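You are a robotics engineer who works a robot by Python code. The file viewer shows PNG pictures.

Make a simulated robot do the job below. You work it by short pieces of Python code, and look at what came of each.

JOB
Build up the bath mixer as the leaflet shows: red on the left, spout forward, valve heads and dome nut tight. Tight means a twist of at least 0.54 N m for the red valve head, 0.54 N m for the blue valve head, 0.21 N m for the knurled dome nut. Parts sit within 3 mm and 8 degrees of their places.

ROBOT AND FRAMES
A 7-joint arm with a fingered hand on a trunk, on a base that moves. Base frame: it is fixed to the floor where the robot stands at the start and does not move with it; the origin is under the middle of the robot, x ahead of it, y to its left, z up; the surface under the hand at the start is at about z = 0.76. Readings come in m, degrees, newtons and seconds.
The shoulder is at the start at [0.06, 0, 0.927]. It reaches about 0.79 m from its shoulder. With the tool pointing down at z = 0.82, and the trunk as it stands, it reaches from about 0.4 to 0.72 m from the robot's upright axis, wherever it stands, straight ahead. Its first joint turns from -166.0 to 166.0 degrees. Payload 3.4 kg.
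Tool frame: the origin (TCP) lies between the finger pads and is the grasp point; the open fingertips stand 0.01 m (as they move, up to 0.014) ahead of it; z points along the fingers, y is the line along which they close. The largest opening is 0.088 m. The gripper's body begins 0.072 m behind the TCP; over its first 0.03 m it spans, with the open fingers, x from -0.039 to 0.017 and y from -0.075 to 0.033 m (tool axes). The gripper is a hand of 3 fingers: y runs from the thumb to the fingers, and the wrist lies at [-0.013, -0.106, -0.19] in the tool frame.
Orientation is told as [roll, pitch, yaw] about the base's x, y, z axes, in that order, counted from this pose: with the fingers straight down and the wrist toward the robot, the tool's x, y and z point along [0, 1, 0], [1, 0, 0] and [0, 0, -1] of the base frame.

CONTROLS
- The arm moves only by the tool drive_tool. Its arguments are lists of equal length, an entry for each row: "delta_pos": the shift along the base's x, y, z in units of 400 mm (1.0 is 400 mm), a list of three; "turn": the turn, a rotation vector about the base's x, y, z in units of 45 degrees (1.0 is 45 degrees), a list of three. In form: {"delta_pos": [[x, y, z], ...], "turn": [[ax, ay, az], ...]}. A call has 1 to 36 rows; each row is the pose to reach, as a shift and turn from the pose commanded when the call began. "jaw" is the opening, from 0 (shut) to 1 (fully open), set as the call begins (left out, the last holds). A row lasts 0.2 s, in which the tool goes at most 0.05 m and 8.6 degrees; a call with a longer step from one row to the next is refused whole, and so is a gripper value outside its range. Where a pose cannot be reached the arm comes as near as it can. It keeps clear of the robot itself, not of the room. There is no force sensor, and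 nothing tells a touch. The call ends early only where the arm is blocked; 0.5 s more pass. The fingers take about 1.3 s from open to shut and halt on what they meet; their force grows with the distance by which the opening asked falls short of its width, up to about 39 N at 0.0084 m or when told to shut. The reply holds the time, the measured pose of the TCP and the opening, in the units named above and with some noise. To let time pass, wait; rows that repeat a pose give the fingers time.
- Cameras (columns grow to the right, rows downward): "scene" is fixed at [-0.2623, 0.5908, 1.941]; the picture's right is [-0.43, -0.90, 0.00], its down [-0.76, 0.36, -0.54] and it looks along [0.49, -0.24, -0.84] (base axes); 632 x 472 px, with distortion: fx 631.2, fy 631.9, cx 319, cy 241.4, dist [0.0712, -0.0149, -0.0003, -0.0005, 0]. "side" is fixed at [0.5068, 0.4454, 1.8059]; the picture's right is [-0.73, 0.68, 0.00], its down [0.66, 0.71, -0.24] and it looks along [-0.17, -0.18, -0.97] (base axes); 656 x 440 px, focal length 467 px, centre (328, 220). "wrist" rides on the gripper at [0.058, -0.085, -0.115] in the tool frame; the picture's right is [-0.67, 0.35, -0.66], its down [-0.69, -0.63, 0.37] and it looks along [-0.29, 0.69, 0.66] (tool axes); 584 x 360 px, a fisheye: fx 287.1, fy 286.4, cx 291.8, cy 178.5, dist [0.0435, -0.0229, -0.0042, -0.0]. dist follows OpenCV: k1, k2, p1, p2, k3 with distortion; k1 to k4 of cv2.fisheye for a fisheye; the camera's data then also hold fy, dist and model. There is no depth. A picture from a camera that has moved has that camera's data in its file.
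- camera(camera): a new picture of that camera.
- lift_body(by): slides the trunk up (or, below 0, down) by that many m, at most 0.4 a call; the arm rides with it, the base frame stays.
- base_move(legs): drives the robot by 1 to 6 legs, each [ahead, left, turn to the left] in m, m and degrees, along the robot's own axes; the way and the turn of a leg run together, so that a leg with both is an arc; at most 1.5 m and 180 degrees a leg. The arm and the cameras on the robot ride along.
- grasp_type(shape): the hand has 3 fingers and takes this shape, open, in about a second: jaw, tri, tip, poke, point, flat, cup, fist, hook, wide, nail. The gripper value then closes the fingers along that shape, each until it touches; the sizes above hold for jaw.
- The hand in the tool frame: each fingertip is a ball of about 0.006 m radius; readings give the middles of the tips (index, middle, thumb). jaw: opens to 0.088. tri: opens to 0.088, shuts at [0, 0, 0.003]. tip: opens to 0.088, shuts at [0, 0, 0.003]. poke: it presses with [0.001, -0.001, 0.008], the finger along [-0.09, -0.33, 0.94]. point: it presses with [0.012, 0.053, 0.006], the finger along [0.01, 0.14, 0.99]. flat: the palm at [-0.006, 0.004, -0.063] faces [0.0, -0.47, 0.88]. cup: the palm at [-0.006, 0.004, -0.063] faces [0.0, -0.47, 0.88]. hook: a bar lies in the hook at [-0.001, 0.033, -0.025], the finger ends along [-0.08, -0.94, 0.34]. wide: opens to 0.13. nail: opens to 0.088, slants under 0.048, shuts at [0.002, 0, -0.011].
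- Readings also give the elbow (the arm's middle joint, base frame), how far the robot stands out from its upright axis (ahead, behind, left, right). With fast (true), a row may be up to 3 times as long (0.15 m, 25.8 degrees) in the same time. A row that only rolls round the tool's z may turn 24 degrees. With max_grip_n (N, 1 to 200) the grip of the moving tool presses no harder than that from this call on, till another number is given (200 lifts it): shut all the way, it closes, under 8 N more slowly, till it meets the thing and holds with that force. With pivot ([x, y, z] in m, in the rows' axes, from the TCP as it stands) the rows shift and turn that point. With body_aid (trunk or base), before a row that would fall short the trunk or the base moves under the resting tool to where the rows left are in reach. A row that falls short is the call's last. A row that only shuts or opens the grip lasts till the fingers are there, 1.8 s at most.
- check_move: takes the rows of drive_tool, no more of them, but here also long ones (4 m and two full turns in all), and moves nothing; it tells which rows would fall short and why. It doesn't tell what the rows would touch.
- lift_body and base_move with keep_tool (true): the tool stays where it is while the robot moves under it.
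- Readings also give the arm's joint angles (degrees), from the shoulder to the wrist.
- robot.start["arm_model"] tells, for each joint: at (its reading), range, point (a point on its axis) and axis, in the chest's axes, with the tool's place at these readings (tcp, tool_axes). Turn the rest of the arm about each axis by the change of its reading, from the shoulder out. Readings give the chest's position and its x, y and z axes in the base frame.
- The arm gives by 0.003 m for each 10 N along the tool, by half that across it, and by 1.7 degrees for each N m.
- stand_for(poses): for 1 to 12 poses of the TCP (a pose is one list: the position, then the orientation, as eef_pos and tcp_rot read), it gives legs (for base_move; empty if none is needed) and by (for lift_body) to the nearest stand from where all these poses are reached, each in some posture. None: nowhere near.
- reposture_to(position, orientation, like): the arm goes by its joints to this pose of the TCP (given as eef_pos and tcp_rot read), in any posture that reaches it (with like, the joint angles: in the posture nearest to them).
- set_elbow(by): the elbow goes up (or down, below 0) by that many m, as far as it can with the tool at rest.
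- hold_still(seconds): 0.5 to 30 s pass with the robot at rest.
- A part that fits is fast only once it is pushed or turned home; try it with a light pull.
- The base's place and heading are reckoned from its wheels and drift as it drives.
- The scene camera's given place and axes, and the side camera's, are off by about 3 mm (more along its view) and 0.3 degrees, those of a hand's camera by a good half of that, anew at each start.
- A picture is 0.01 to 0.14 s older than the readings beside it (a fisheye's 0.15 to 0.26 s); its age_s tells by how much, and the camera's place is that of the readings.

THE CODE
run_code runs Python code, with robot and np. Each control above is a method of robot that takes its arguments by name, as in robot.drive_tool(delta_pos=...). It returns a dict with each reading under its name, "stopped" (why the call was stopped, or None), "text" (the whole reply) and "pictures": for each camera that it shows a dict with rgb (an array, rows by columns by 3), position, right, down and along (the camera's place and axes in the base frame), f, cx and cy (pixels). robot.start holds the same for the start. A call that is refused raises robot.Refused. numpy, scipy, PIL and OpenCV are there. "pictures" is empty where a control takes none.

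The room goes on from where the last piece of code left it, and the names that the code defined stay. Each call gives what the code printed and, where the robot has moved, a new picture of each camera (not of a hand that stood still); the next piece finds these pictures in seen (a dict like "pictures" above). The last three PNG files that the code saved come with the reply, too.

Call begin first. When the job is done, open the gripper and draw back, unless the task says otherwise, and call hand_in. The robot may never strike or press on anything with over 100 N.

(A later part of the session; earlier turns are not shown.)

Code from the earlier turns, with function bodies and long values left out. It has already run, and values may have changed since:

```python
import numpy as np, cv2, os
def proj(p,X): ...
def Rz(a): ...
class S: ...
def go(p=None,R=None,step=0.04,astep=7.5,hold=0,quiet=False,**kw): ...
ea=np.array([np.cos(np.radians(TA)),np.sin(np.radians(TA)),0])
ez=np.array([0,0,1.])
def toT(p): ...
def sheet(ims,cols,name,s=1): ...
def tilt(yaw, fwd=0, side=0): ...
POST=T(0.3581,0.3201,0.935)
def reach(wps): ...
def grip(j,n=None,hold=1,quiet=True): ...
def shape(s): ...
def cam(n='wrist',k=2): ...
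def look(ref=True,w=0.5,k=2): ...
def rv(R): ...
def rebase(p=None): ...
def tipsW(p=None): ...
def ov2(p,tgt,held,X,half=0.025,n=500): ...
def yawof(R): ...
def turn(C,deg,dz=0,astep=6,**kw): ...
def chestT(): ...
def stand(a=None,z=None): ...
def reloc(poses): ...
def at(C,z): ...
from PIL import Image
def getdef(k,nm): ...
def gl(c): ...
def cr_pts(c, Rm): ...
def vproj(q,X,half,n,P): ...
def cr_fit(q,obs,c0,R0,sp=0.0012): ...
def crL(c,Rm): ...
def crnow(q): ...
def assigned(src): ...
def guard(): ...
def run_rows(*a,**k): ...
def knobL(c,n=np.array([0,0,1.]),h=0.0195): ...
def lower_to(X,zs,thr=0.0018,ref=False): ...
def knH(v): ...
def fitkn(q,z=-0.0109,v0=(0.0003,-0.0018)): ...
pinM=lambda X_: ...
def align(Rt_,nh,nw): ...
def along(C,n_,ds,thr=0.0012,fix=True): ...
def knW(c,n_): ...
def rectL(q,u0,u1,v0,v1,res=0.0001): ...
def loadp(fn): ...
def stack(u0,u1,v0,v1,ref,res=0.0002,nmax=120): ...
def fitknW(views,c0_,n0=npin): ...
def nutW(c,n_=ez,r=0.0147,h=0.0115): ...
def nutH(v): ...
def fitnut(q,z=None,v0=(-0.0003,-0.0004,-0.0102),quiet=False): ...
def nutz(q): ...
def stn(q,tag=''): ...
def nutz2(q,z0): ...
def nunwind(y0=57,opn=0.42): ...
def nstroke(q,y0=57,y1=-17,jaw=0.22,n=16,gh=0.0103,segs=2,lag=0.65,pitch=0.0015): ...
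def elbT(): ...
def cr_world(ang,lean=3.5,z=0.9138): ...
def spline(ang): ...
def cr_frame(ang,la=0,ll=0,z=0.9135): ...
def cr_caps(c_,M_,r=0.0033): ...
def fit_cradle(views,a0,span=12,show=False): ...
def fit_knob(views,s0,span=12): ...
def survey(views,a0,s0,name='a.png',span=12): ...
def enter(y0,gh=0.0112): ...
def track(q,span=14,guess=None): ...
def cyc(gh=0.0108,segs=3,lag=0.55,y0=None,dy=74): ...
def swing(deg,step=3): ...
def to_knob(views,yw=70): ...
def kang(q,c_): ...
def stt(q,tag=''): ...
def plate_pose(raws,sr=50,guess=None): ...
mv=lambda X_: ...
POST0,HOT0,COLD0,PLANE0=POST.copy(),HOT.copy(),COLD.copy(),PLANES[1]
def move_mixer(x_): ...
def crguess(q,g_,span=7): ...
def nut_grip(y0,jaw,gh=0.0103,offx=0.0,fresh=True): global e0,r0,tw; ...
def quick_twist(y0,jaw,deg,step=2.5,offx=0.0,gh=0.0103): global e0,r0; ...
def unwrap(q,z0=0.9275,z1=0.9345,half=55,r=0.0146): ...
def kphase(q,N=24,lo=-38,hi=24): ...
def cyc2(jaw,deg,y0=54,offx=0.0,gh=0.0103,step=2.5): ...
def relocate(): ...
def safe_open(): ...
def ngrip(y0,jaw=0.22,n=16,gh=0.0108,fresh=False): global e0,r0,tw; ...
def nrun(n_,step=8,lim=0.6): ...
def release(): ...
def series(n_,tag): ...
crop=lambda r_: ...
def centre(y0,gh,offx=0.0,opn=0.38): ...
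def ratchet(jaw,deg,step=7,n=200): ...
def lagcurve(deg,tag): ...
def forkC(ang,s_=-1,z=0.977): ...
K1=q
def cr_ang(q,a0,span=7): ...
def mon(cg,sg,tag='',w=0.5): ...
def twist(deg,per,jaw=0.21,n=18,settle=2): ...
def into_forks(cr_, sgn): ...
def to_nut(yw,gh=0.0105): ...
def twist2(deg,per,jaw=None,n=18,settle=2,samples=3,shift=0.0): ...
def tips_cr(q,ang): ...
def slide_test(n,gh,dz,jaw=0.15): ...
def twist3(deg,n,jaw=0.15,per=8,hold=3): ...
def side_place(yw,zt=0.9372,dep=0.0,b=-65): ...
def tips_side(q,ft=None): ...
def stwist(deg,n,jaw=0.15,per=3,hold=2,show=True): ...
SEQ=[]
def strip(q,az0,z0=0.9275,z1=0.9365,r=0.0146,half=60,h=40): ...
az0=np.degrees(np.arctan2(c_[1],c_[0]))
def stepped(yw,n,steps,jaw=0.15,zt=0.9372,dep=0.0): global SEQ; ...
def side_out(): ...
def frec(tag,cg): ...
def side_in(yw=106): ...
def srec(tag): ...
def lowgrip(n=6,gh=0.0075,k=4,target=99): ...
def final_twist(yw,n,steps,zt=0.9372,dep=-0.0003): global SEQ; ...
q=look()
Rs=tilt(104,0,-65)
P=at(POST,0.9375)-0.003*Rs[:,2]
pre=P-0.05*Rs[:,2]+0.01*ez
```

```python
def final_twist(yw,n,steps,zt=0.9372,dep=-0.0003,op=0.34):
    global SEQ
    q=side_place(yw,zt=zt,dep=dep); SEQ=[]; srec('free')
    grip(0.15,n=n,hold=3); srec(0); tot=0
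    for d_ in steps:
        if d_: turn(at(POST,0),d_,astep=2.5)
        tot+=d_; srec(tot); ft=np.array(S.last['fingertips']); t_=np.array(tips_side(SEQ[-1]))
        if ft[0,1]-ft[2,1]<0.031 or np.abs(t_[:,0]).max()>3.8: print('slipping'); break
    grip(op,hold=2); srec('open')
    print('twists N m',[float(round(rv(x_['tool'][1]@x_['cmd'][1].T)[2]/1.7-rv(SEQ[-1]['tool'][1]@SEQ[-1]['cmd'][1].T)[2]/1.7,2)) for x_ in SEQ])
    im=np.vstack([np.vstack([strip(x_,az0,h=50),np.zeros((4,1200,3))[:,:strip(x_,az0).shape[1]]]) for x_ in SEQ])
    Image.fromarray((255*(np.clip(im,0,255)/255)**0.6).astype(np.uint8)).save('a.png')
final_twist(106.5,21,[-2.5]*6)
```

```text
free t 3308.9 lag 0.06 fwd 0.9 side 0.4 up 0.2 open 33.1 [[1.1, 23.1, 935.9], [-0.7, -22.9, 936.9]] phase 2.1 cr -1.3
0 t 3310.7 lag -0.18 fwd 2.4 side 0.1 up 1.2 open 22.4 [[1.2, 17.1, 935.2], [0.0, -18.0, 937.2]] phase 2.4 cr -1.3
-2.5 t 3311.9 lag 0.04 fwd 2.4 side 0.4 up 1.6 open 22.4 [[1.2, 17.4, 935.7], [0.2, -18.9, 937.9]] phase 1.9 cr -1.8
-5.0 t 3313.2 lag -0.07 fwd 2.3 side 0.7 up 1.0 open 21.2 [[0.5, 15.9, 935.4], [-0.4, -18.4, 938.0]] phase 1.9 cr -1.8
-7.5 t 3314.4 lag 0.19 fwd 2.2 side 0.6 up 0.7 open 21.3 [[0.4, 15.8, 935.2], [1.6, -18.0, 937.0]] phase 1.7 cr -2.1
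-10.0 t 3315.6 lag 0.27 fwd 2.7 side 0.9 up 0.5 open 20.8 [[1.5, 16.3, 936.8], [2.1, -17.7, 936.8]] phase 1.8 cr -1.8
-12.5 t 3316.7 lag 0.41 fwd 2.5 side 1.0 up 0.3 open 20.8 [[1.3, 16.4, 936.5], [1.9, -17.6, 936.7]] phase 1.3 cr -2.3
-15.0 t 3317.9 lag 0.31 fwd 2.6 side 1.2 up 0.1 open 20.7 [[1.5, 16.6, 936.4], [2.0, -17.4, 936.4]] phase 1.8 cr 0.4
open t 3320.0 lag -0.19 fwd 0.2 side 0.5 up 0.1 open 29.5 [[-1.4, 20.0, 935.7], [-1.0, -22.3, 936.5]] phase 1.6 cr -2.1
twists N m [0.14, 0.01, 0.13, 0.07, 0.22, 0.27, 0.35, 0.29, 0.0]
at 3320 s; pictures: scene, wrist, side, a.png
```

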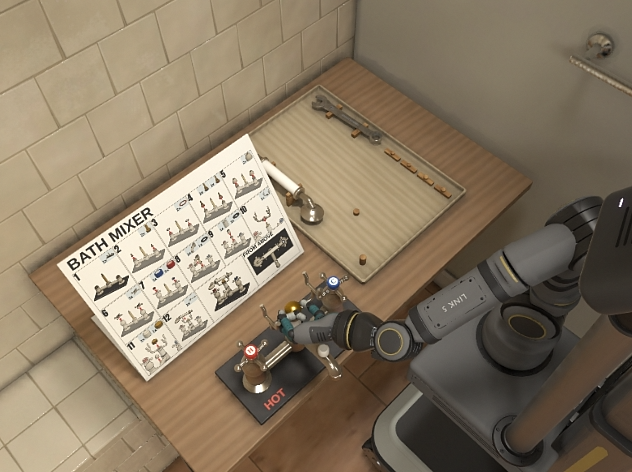

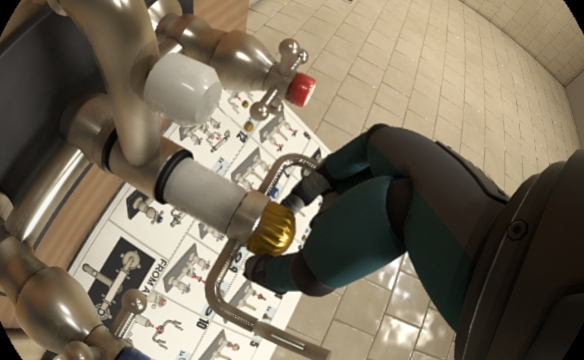

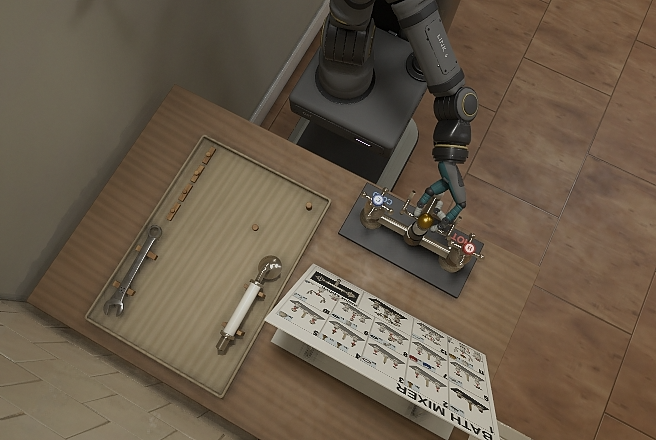

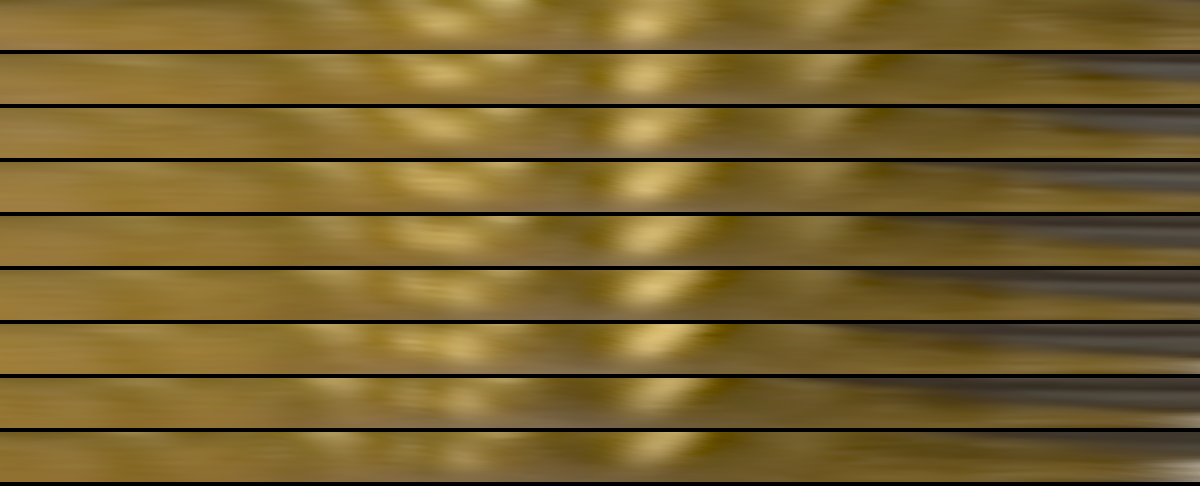

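```python
go(S.p+0.001*S.R[:,1],S.R,quiet=True); turn(at(POST,0),6,astep=3); grip(0.40,hold=1)
q=side_place(106.5,zt=0.9376,dep=-0.0005); SEQ=[]; srec('free'); e0=SEQ[-1]['tool'][0]-S.p
grip(0.15,n=27,hold=3); srec(0); tot=0
def relieve():
    e_=SEQ[-1]['tool'][0]-S.p-e0; return np.clip(e_*0.8,-0.002,0.002)
go(S.p+relieve(),S.R,quiet=True); srec('rel')
for d_ in [-2.5]*6:
    c_=at(POST,0); go(c_+Rz(d_)@(S.p-c_)+0.5*relieve(),Rz(d_)@S.R,quiet=True); tot+=d_; srec(tot)
    ft=np.array(S.last['fingertips']); t_=np.array(tips_side(SEQ[-1]))
    if ft[0,1]-ft[2,1]<0.031 or np.abs(t_[:,0]).max()>3.5: print('slipping'); break
grip(0.35,hold=2); srec('open')
print('twists N m',[float(round(rv(x_['tool'][1]@x_['cmd'][1].T)[2]/1.7-rv(SEQ[-1]['tool'][1]@SEQ[-1]['cmd'][1].T)[2]/1.7,2)) for x_ in SEQ])
im=np.vstack([np.vstack([strip(x_,az0,h=50),np.zeros((4,1200,3))[:,:strip(x_,az0).shape[1]]]) for x_ in SEQ])
Image.fromarray((255*(np.clip(im,0,255)/255)**0.6).astype(np.uint8)).save('a.png')
```

```text
free t 3325.4 lag 0.01 fwd 0.7 side 0.4 up 0.2 open 35.7 [[0.1, 23.1, 937.9], [-1.3, -23.2, 938.5]] phase 1.6 cr -3.6
0 t 3327.0 lag 0.06 fwd 0.9 side 0.1 up -0.2 open 22.0 [[0.1, 16.3, 937.3], [-1.0, -17.6, 938.6]] phase 2.1 cr -3.6
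rel t 3327.9 lag 0.06 fwd 0.7 side 0.4 up 0.2 open 22.0 [[0.1, 16.3, 937.4], [-1.9, -18.0, 938.2]] phase 2.1 cr -3.6
-2.5 t 3329.1 lag -0.04 fwd 1.4 side 0.6 up 0.2 open 21.5 [[0.8, 16.5, 937.4], [-1.2, -18.0, 939.0]] phase 1.8 cr -3.3
-5.0 t 3330.2 lag -0.00 fwd 1.3 side 1.0 up 0.3 open 20.6 [[0.7, 16.8, 937.9], [0.5, -18.7, 939.1]] phase 1.3 cr -4.3
-7.5 t 3331.3 lag 0.24 fwd 1.2 side 1.0 up 0.1 open 20.2 [[0.8, 17.0, 937.7], [1.1, -18.7, 938.1]] phase 1.8 cr -4.1
-10.0 t 3332.6 lag 0.27 fwd 1.2 side 0.9 up 0.5 open 20.3 [[0.7, 16.1, 938.5], [1.1, -18.5, 937.6]] phase 1.7 cr -3.6
-12.5 t 3333.7 lag 0.48 fwd 1.4 side 1.0 up 0.6 open 20.3 [[0.1, 15.7, 938.9], [1.0, -17.6, 939.7]] phase 1.6 cr -4.1
-15.0 t 3334.7 lag 0.40 fwd 1.7 side 1.0 up 0.7 open 20.0 [[1.9, 16.4, 937.6], [2.1, -17.3, 938.8]] phase 1.5 cr -3.6
open t 3336.7 lag 0.09 fwd -0.2 side 1.2 up 1.8 open 32.8 [[-0.6, 22.5, 939.1], [-1.2, -21.5, 939.5]] phase 1.3 cr -6.8
twists N m [-0.05, -0.02, -0.02, -0.08, -0.05, 0.09, 0.1, 0.23, 0.18, 0.0]
at 3337 s; pictures: scene, wrist, side, a.png
```

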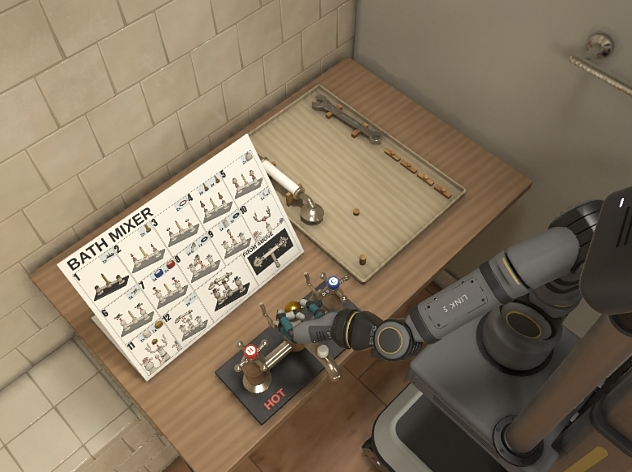

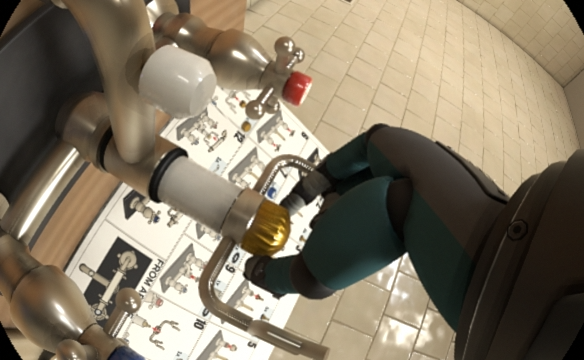

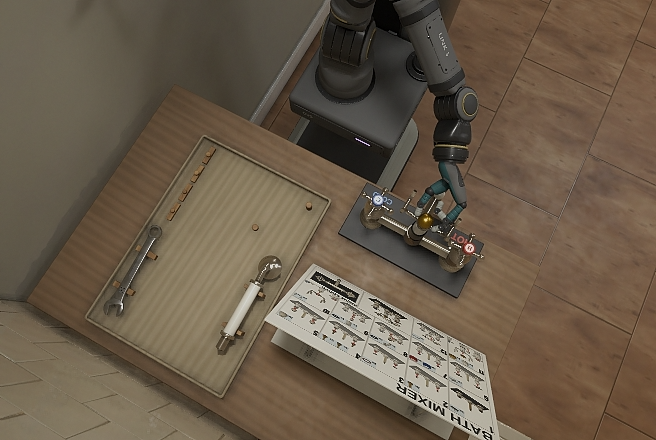

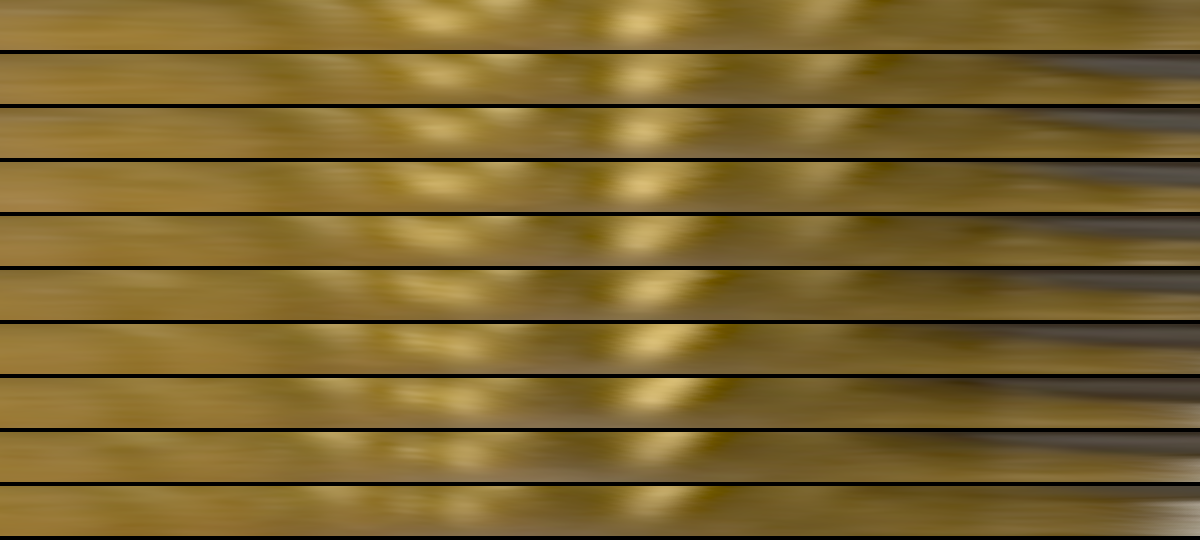

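```python
turn(at(POST,0),8,astep=3); S.cra=-6.5
print(reach([(at(POST,0.9375)-0.003*tilt(y_,0,-65)[:,2],tilt(y_,0,-65)) for y_ in (108,114,120,124)]))
q=side_place(107,zt=0.9372,dep=0.0); SEQ=[]; srec('free')
sd=cam('side',k=3); x_,y_=np.array(proj(sd,at(POST,0.94)[None]))[0]
Image.fromarray(sd['rgb']).crop((int(x_)-60,int(y_)-80,int(x_)+60,int(y_)+40)).resize((720,720),Image.BICUBIC).save('b.png')
sheet([ov2(SEQ[-1],cr_caps(*cr_frame(-6.5,-0.1,0.9)),[],at(POST,0.95),0.075,700)],1,'a.png'); print(S.last['joint angles'])
```

```text
(True, 'every row is in reach\nfingertips at the last pose, as now bent (base frame): [[0.209, 0.433, 0.939], [0.193, 0.394, 0.963], [0.233, 0.396, 0.94]]')
free t 3341.5 lag -0.29 fwd 1.0 side 0.5 up 0.4 open 32.8 [[-0.8, 21.1, 937.0], [-1.2, -22.9, 937.7]] phase 1.3 cr -6.0
[-14.2, -15.6, 43.7, 138.0, -132.5, 19.0, 76.4]
at 3341 s; pictures: scene, wrist, side, b.png, a.png
```

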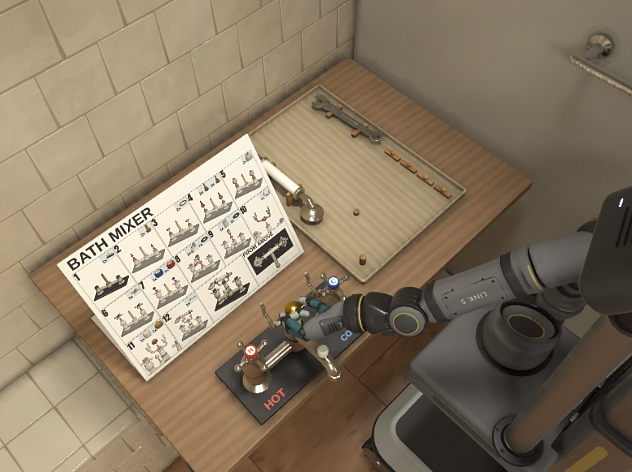

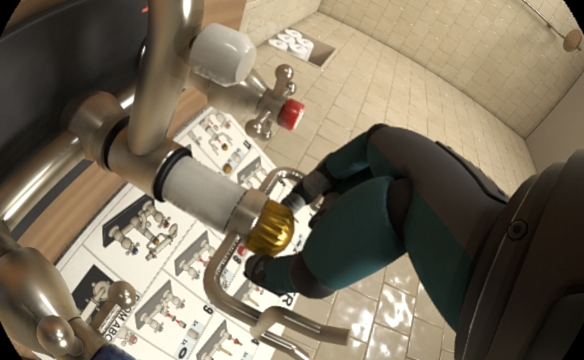

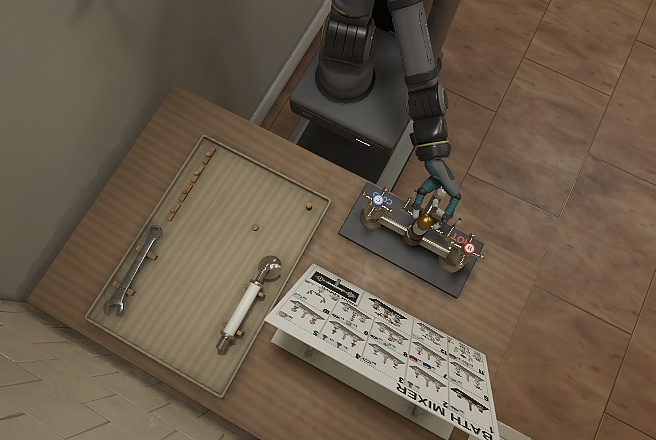

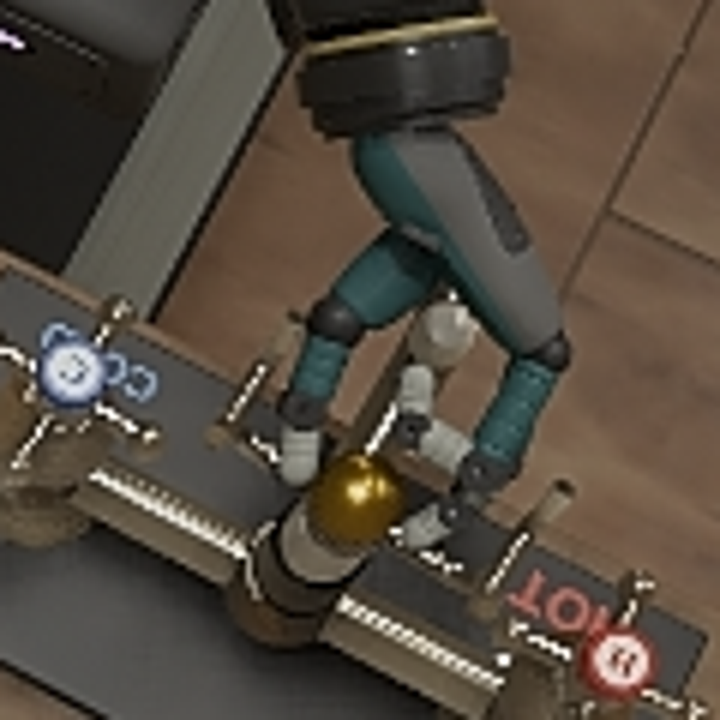

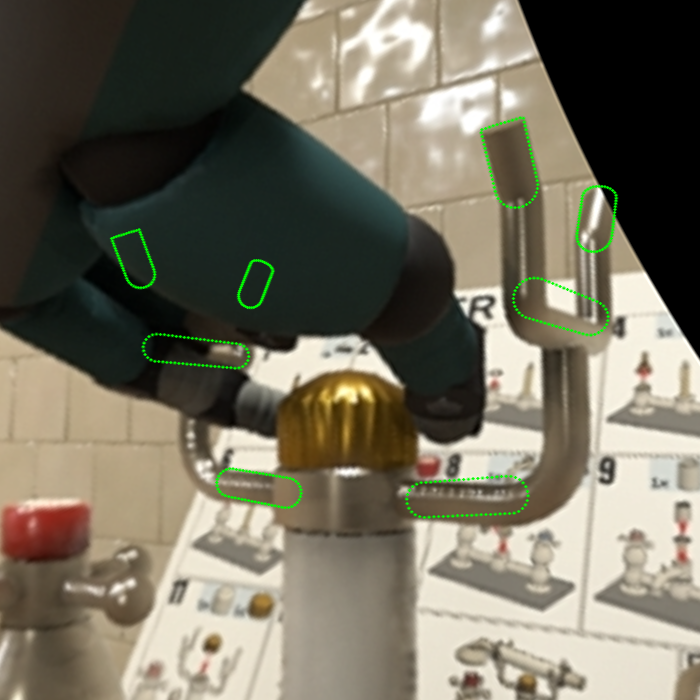

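```python
turn(at(POST,0),4,astep=2); srec('free')
go(S.p-0.0028*S.R[:,1],S.R,quiet=True); srec('touch')
for i in range(7):
    turn(at(POST,0),2.0,astep=2); srec('%.1f'%yawof(S.R)); S.cra=cr_ang(SEQ[-1],S.cra+0.7,4)[0]
    if S.cra>-2.2: break
print(S.last['joint angles'])
im=np.vstack([np.vstack([strip(x_,az0,h=50),np.zeros((4,1200,3))[:,:strip(x_,az0).shape[1]]]) for x_ in SEQ])
Image.fromarray((255*(np.clip(im,0,255)/255)**0.6).astype(np.uint8)).save('b.png')
sheet([ov2(SEQ[-1],cr_caps(*cr_frame(S.cra,-0.1,0.9)),[],at(POST,0.95),0.075,700)],1,'a.png')
```

```text
free t 3342.9 lag -0.12 fwd 0.8 side 0.3 up 0.0 open 32.7 [[-0.9, 20.9, 936.8], [-1.5, -23.1, 937.2]] phase 2.6 cr -5.5
touch t 3343.9 lag -0.13 fwd 0.6 side 0.7 up -0.0 open 33.0 [[-0.3, 18.7, 937.2], [-1.7, -25.6, 937.2]] phase 2.5 cr -5.8
113.0 t 3345.1 lag -0.16 fwd 0.2 side 0.7 up 0.1 open 33.0 [[-1.7, 19.1, 937.7], [-2.2, -24.7, 937.8]] phase 3.6 cr -4.8
115.0 t 3346.2 lag -0.22 fwd 0.6 side 0.8 up -0.3 open 33.0 [[-1.3, 19.3, 937.3], [-1.7, -24.5, 937.3]] phase 5.2 cr -3.1
117.0 t 3347.3 lag -0.21 fwd 0.4 side 0.1 up 0.1 open 33.3 [[-1.5, 18.5, 937.7], [-1.9, -25.3, 937.8]] phase -6.7 cr -0.1
[-49.9, -14.7, 3.0, 141.4, -164.8, 17.5, 93.5]
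at 3347 s; pictures: scene, wrist, side, b.png, a.png
```

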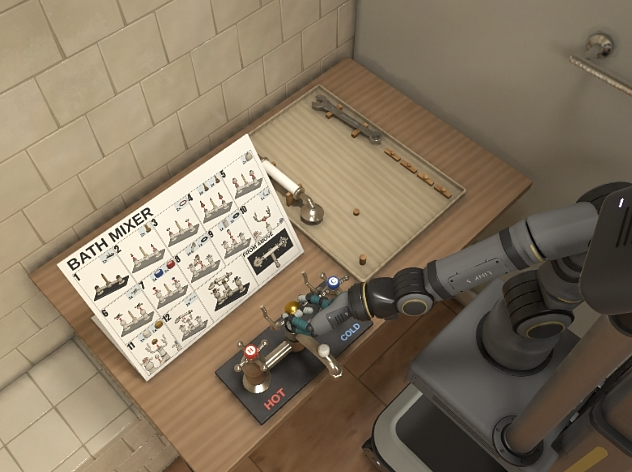

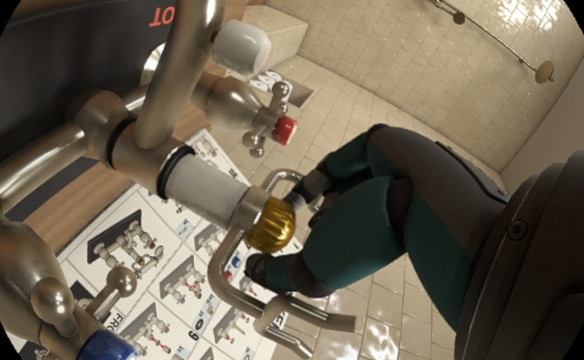

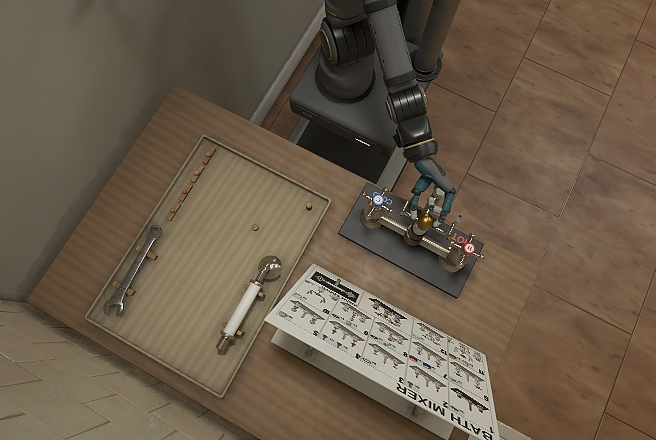

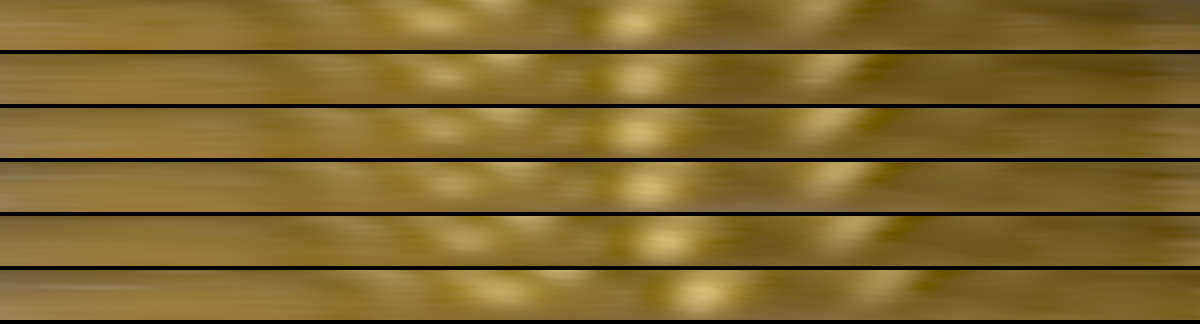

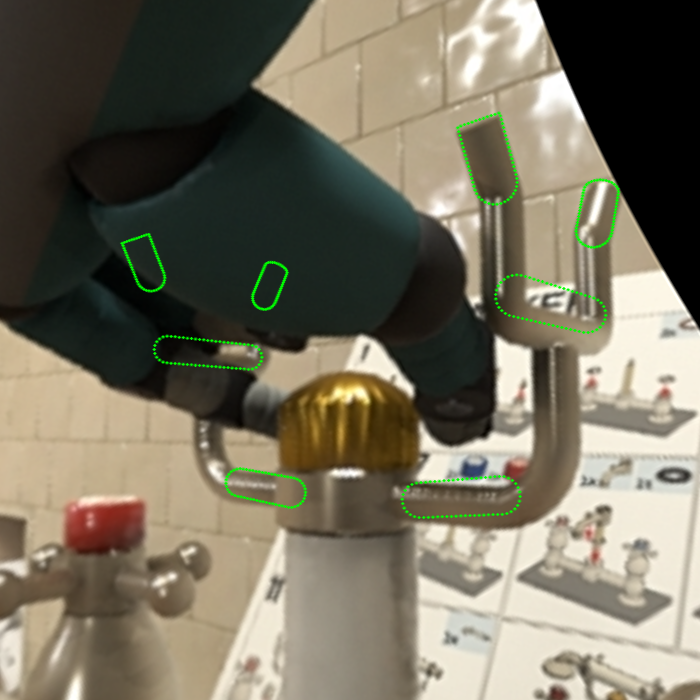

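```python
SEQ=[]
for i in range(3):
    turn(at(POST,0),-2.0,astep=2); srec('%.1f'%yawof(S.R)); S.cra=cr_ang(SEQ[-1],S.cra-0.7,4)[0]
print(S.last['joint angles'])
im=np.vstack([np.vstack([strip(x_,az0,h=50),np.zeros((4,1200,3))[:,:strip(x_,az0).shape[1]]]) for x_ in SEQ])
Image.fromarray((255*(np.clip(im,0,255)/255)**0.6).astype(np.uint8)).save('b.png')
```

```text
115.0 t 3348.6 lag -0.20 fwd 0.7 side -0.5 up -0.5 open 29.7 [[0.5, 18.5, 935.9], [-1.6, -25.8, 937.2]] phase -6.4 cr 0.3
113.0 t 3349.9 lag -0.01 fwd 0.9 side 1.2 up -0.2 open 31.9 [[0.3, 18.6, 937.4], [-1.5, -24.2, 937.4]] phase -7.0 cr 0.4
111.0 t 3351.0 lag -0.01 fwd 1.0 side 0.8 up 0.5 open 31.5 [[0.2, 18.8, 937.3], [-1.4, -24.5, 938.1]] phase -6.8 cr 0.2
[-41.0, -13.7, 15.7, 139.9, -141.9, 19.8, 77.6]
at 3351 s; pictures: scene, wrist, side, b.png
```

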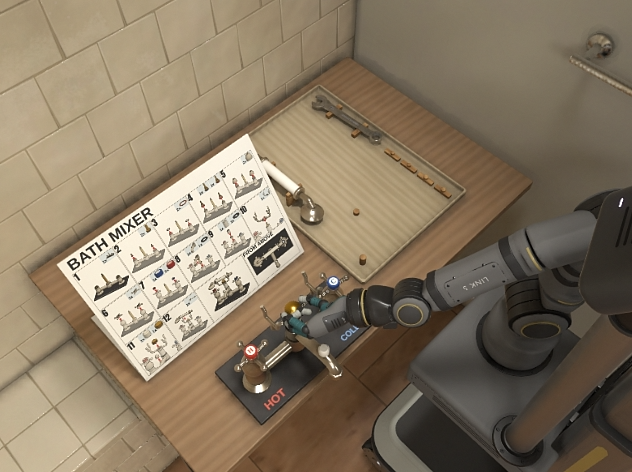

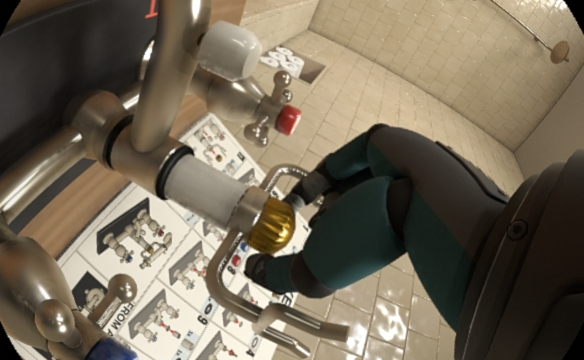

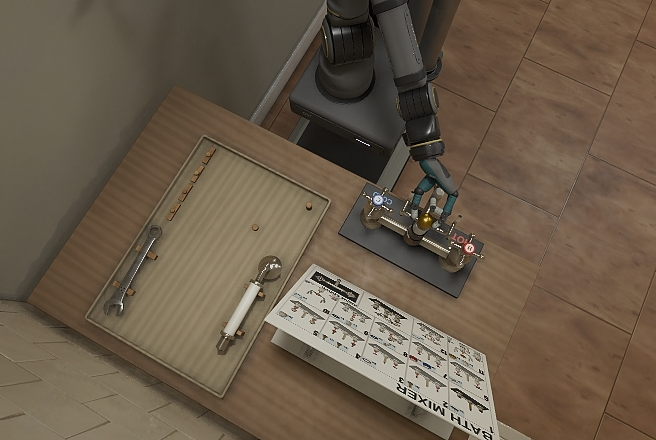

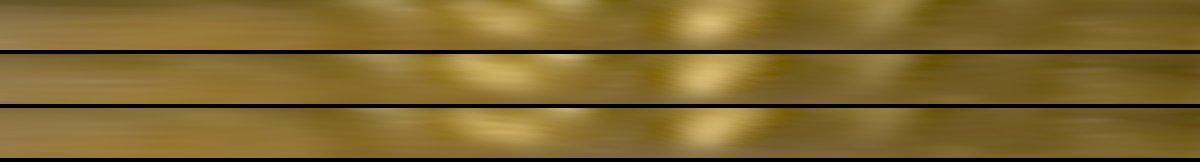

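```python
go(S.p+0.0025*S.R[:,1],S.R,quiet=True); turn(at(POST,0),-6,astep=3); grip(0.38)
side_out(); shape('tri'); grip(0.42,n=200)
go(at(POST,1.018)-0.01*ea,tilt(70),quiet=True); v2=look()
go(at(POST,1.018),tilt(42),quiet=True); v1=look(); print(S.last['joint angles'])
print(survey([v1,v2],0,-1.5,span=5)); S.cra=S.cr[0]
q=enter(42,0.0125); q=centre(42,0.0125,opn=0.42)
def lowpulse(gh=0.0075,hold=1):
    go(at(POST,S.nz+gh),S.R,quiet=True)
    grip(0.15,n=6,hold=hold); ft=S.last['fingertips']; safe_open()
    go(at(POST,S.nz+0.0125),S.R,quiet=True); q=look(); S.cra=cr_ang(q,S.cra+6,12); print('tips',ft,'phase %.1f'%kphase(q)[0],'cradle',S.cra); S.cra=S.cra[0]; return q
q=lowpulse()
sheet([ov2(q,cr_caps(*cr_frame(S.cra,-0.1,0.9)),[],at(POST,0.95),0.09,600)],1,'b.png')
```

```text
[-59.9, 4.6, -25.4, 83.9, 30.3, 67.2, -52.1]
[-63.1, -2.3, -10.1, 95.0, -21.3, 55.9, 36.5]
cradle ang -0.6 lean a -0.1 l 0.9 score 0.49
spout ang -1.5 r 79.9 knob z 882.1 score 0.80
(array([-0.587 , -0.1156,  0.9305]), np.float64(-1.489163379360474), array([0.1439, 0.3904, 0.8821]))
open: nut z 926.87 x -0.0 s 0.53
phase -4.0 (0.021) nut z 926.9 x 0.1 post in tool [-0.   0.5 12.3]
tips [[0.007, 0.0167, 0.0031], [-0.0071, 0.0155, 0.0029], [-0.0013, -0.0169, 0.0017]] phase -4.6 cradle (np.float64(-0.8369935785807483), np.float64(0.5114867329597473))
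at 3377 s; pictures: scene, wrist, side, a.png, b.png
```

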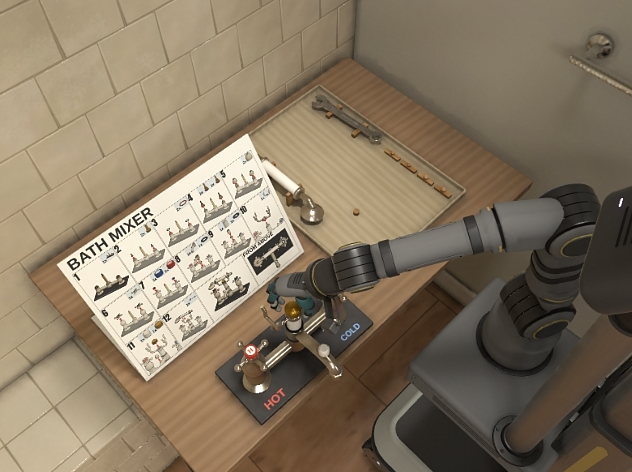

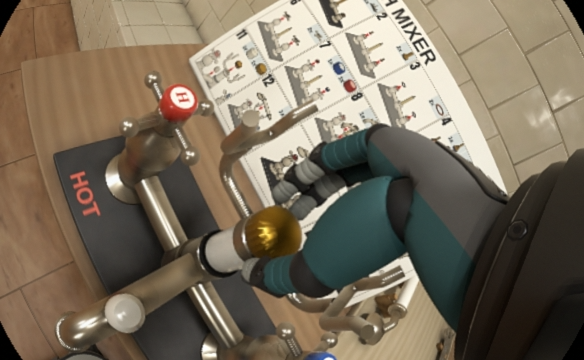

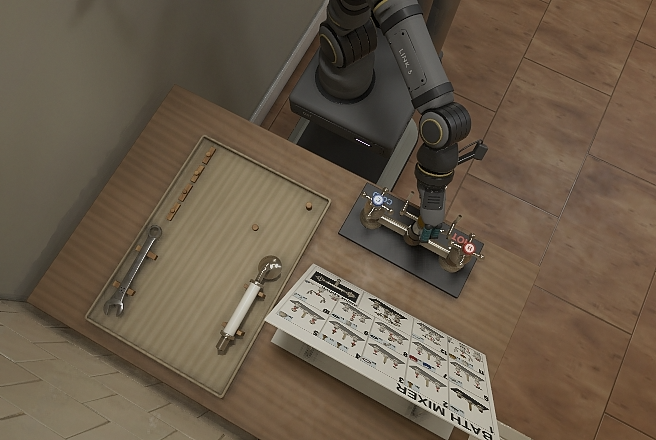

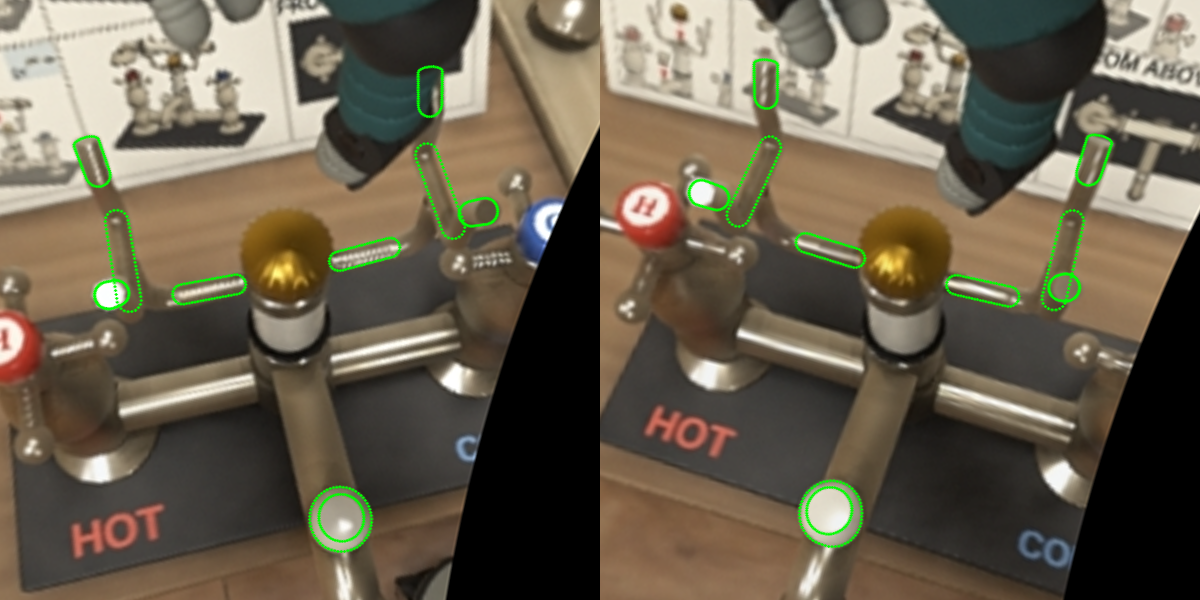

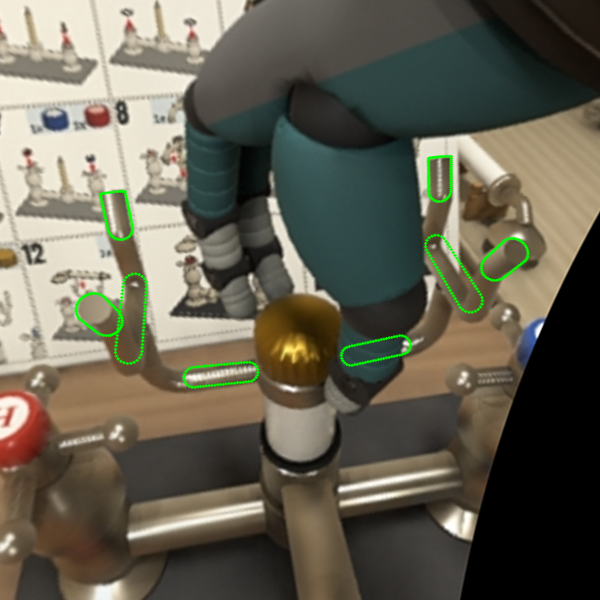

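```python
def lowrec(tag,span=10):
    qg=look(w=0.5,k=1); tw=(tipsW(qg)-at(POST,0))*1000; S.cra,s_=cr_ang(qg,S.cra+1,span); LQ.append(qg)
    print(tag,'open %.1f'%(S.last['opening']*1000),'r',np.hypot(tw[:,0],tw[:,1]).round(1),'z',tw[:,2].round(1),'e',((qg['tool'][0]-S.p)*1000).round(1),'lag %.2f'%rv(qg['tool'][1]@S.R.T)[2],'tx',S.last['fingertips'][2][0],'phase %.1f'%kphase(qg,24,-45,8)[0],'cradle %.1f (%.2f)'%(S.cra,s_))
LQ=[]
go(at(POST,S.nz+0.0072),S.R,quiet=True); lowrec('free')
grip(0.15,n=10,hold=2); lowrec('grip')
for i in range(3):
    if S.cra>12 or abs(S.last['fingertips'][2][0])>0.0055: break
    turn(at(POST,0),-4,astep=4); lowrec('turn')
safe_open(); go(at(POST,S.nz+0.0125),S.R,quiet=True); q=centre(42,0.0125,opn=0.42); S.cra,s_=cr_ang(q,S.cra+3,14); print(S.cra,s_,fit_knob([q],0,6)[0])
sheet([ov2(q,cr_caps(*cr_frame(S.cra,-0.1,0.9)),[],at(POST,0.95),0.09,600)],1,'b.png')
```

```text
free open 34.8 r [26.3 25.1 25.1] z [929.5 928.8 930.5] e [-0.4 -0.  -0.4] lag 0.08 tx 0.0006 phase -4.1 cradle -0.8 (0.50)
grip open 17.6 r [14.7 14.7 17.3] z [933.  933.9 934. ] e [ 1.  -1.5  2.4] lag 0.06 tx -0.0017 phase -4.9 cradle -2.3 (0.53)
turn open 17.7 r [14.6 14.6 16.6] z [932.5 933.8 934.3] e [ 0.8 -1.9  2.2] lag -0.19 tx -0.0009 phase 5.5 cradle 5.4 (0.47)
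turn open 17.5 r [14.6 14.7 16.7] z [933.2 933.8 933.3] e [ 0.8 -1.   2.2] lag -0.07 tx -0.0047 phase 5.0 cradle 14.4 (0.40)
phase 5.7 (0.017) nut z 927.2 x 0.1 post in tool [-0.   0.3 12.5]
spout ang 11.7 r 79.9 knob z 882.6 score 0.85
12.16300642141925 0.43441102504730233 11.73490774828663
at 3394 s; pictures: scene, wrist, side, b.png
```

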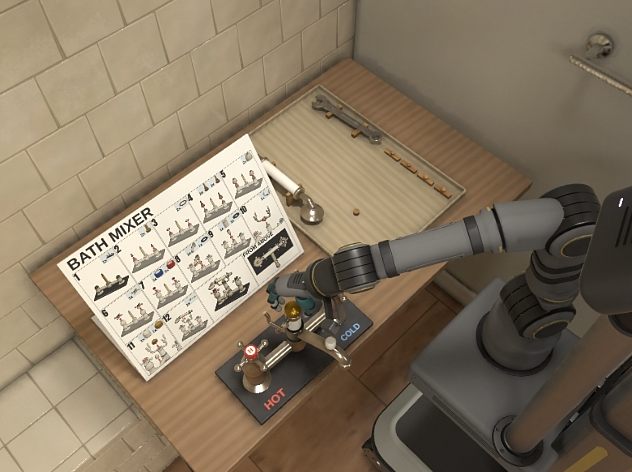

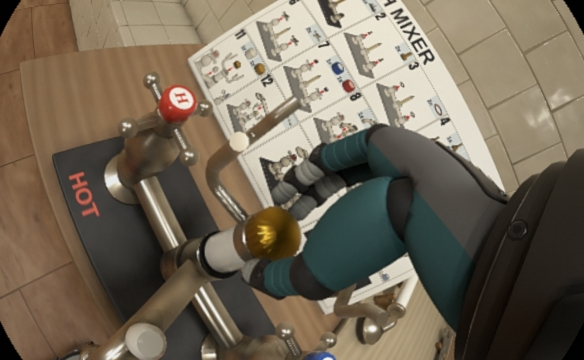

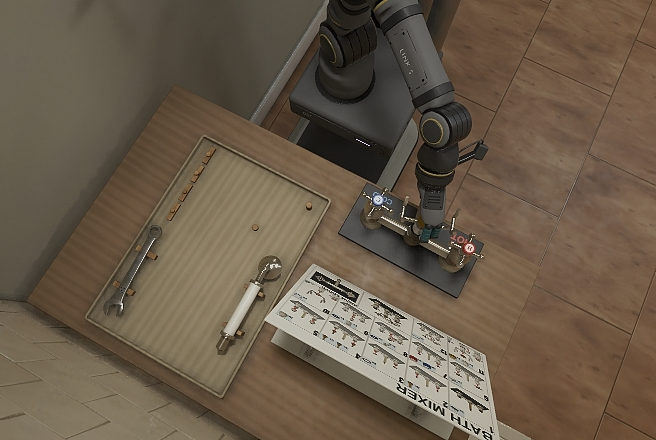

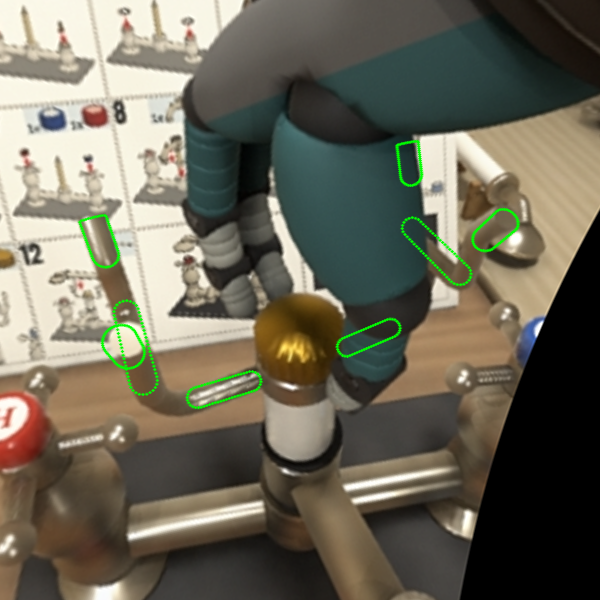

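```python
go(at(S.p,1.018),S.R,step=0.015,quiet=True)
cands=[]
for k_,v_ in list(globals().items()):
    L_=v_ if isinstance(v_,(list,tuple)) else [v_]
    for i_,x_ in enumerate(L_[:12]):
        if isinstance(x_,dict) and 'rgb' in x_ and 'cmd' in x_ and x_['rgb'].shape[0]==360:
            d_=at(POST0,0.925)-x_['position']; dist=np.linalg.norm(d_); cs=d_@x_['along']/dist
            if dist<0.26 and cs>0.7: cands.append((k_,i_,round(dist,3),x_.get('time_s')))
print(sorted(set(c[0] for c in cands)))
print(x_.keys() if isinstance(x_,dict) else '', K1.keys())
```

```text
['FQ', 'HV', 'K1', 'K2', 'K3', 'K4', 'K5', 'LQ', 'PRF', 'SEQ', 'VD', 'VK2', 'VP', 'good', 'o', 'o0', 'o1', 'o_', 'p', 'p5', 'pb', 'pc', 'pd', 'pe', 'pg', 'pics', 'pics_', 'pp', 'ps', 'pulls', 'q', 'q0s', 'qa', 'qa_', 'qb', 'qb_', 'qc', 'qg', 'qo', 'qs', 'qs0', 'raw', 'shots', 'v1', 'v2']
 dict_keys(['position', 'right', 'down', 'along', 'f', 'cx', 'cy', 'fy', 'dist', 'model', 'age_s', 'rgb', 'tcp', 'tips', 'q', 'cmd', 'dx', 'nlm', 'rms', 'tool'])
at 3395 s; pictures: scene, wrist, side
```

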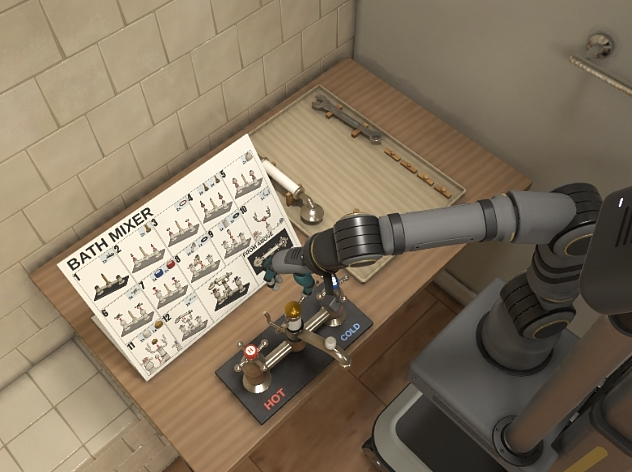

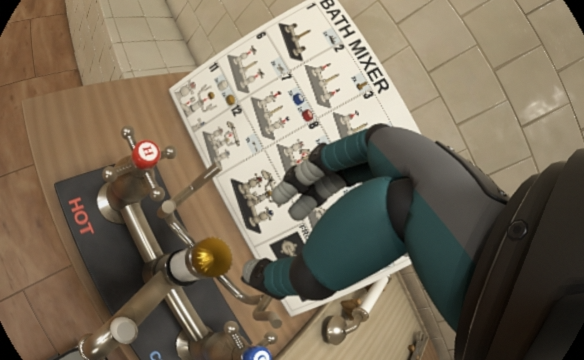

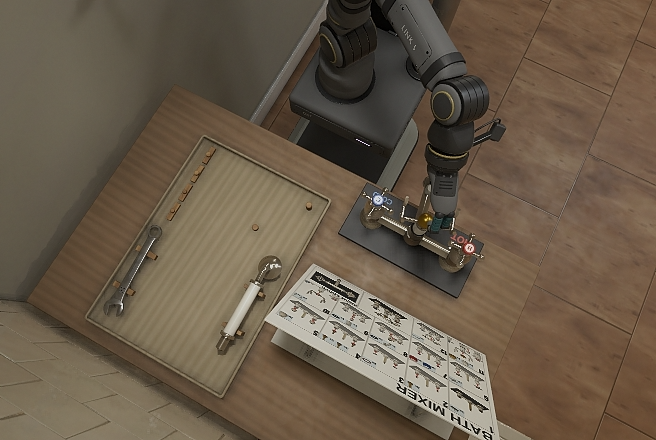

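```python
def first(v_):
    L_=v_ if isinstance(v_,(list,tuple)) else [v_]
    for x_ in L_:
        if isinstance(x_,dict) and 'rgb' in x_ and 'cmd' in x_:
            d_=at(POST0,0.925)-x_['position']; dist=np.linalg.norm(d_)
            if dist<0.26 and d_@x_['along']/dist>0.7: return x_
names=['HV','VD','VK2','VP','good','p5','pc','pd','pe','pg','pics','pp','pulls','shots','q0s','o_']
ims=[]
for n_ in names:
    x_=first(globals()[n_])
    if x_ is not None: ims.append(ov2(x_,[[(at(POST0,0.927),0.013,ez),(at(POST0,0.940),0.013,ez)]],[],at(POST0,0.925),0.045,380))
print(len(ims)); sheet(ims,4,'a.png')
```

```text
16
at 3395 s; pictures: a.png
```

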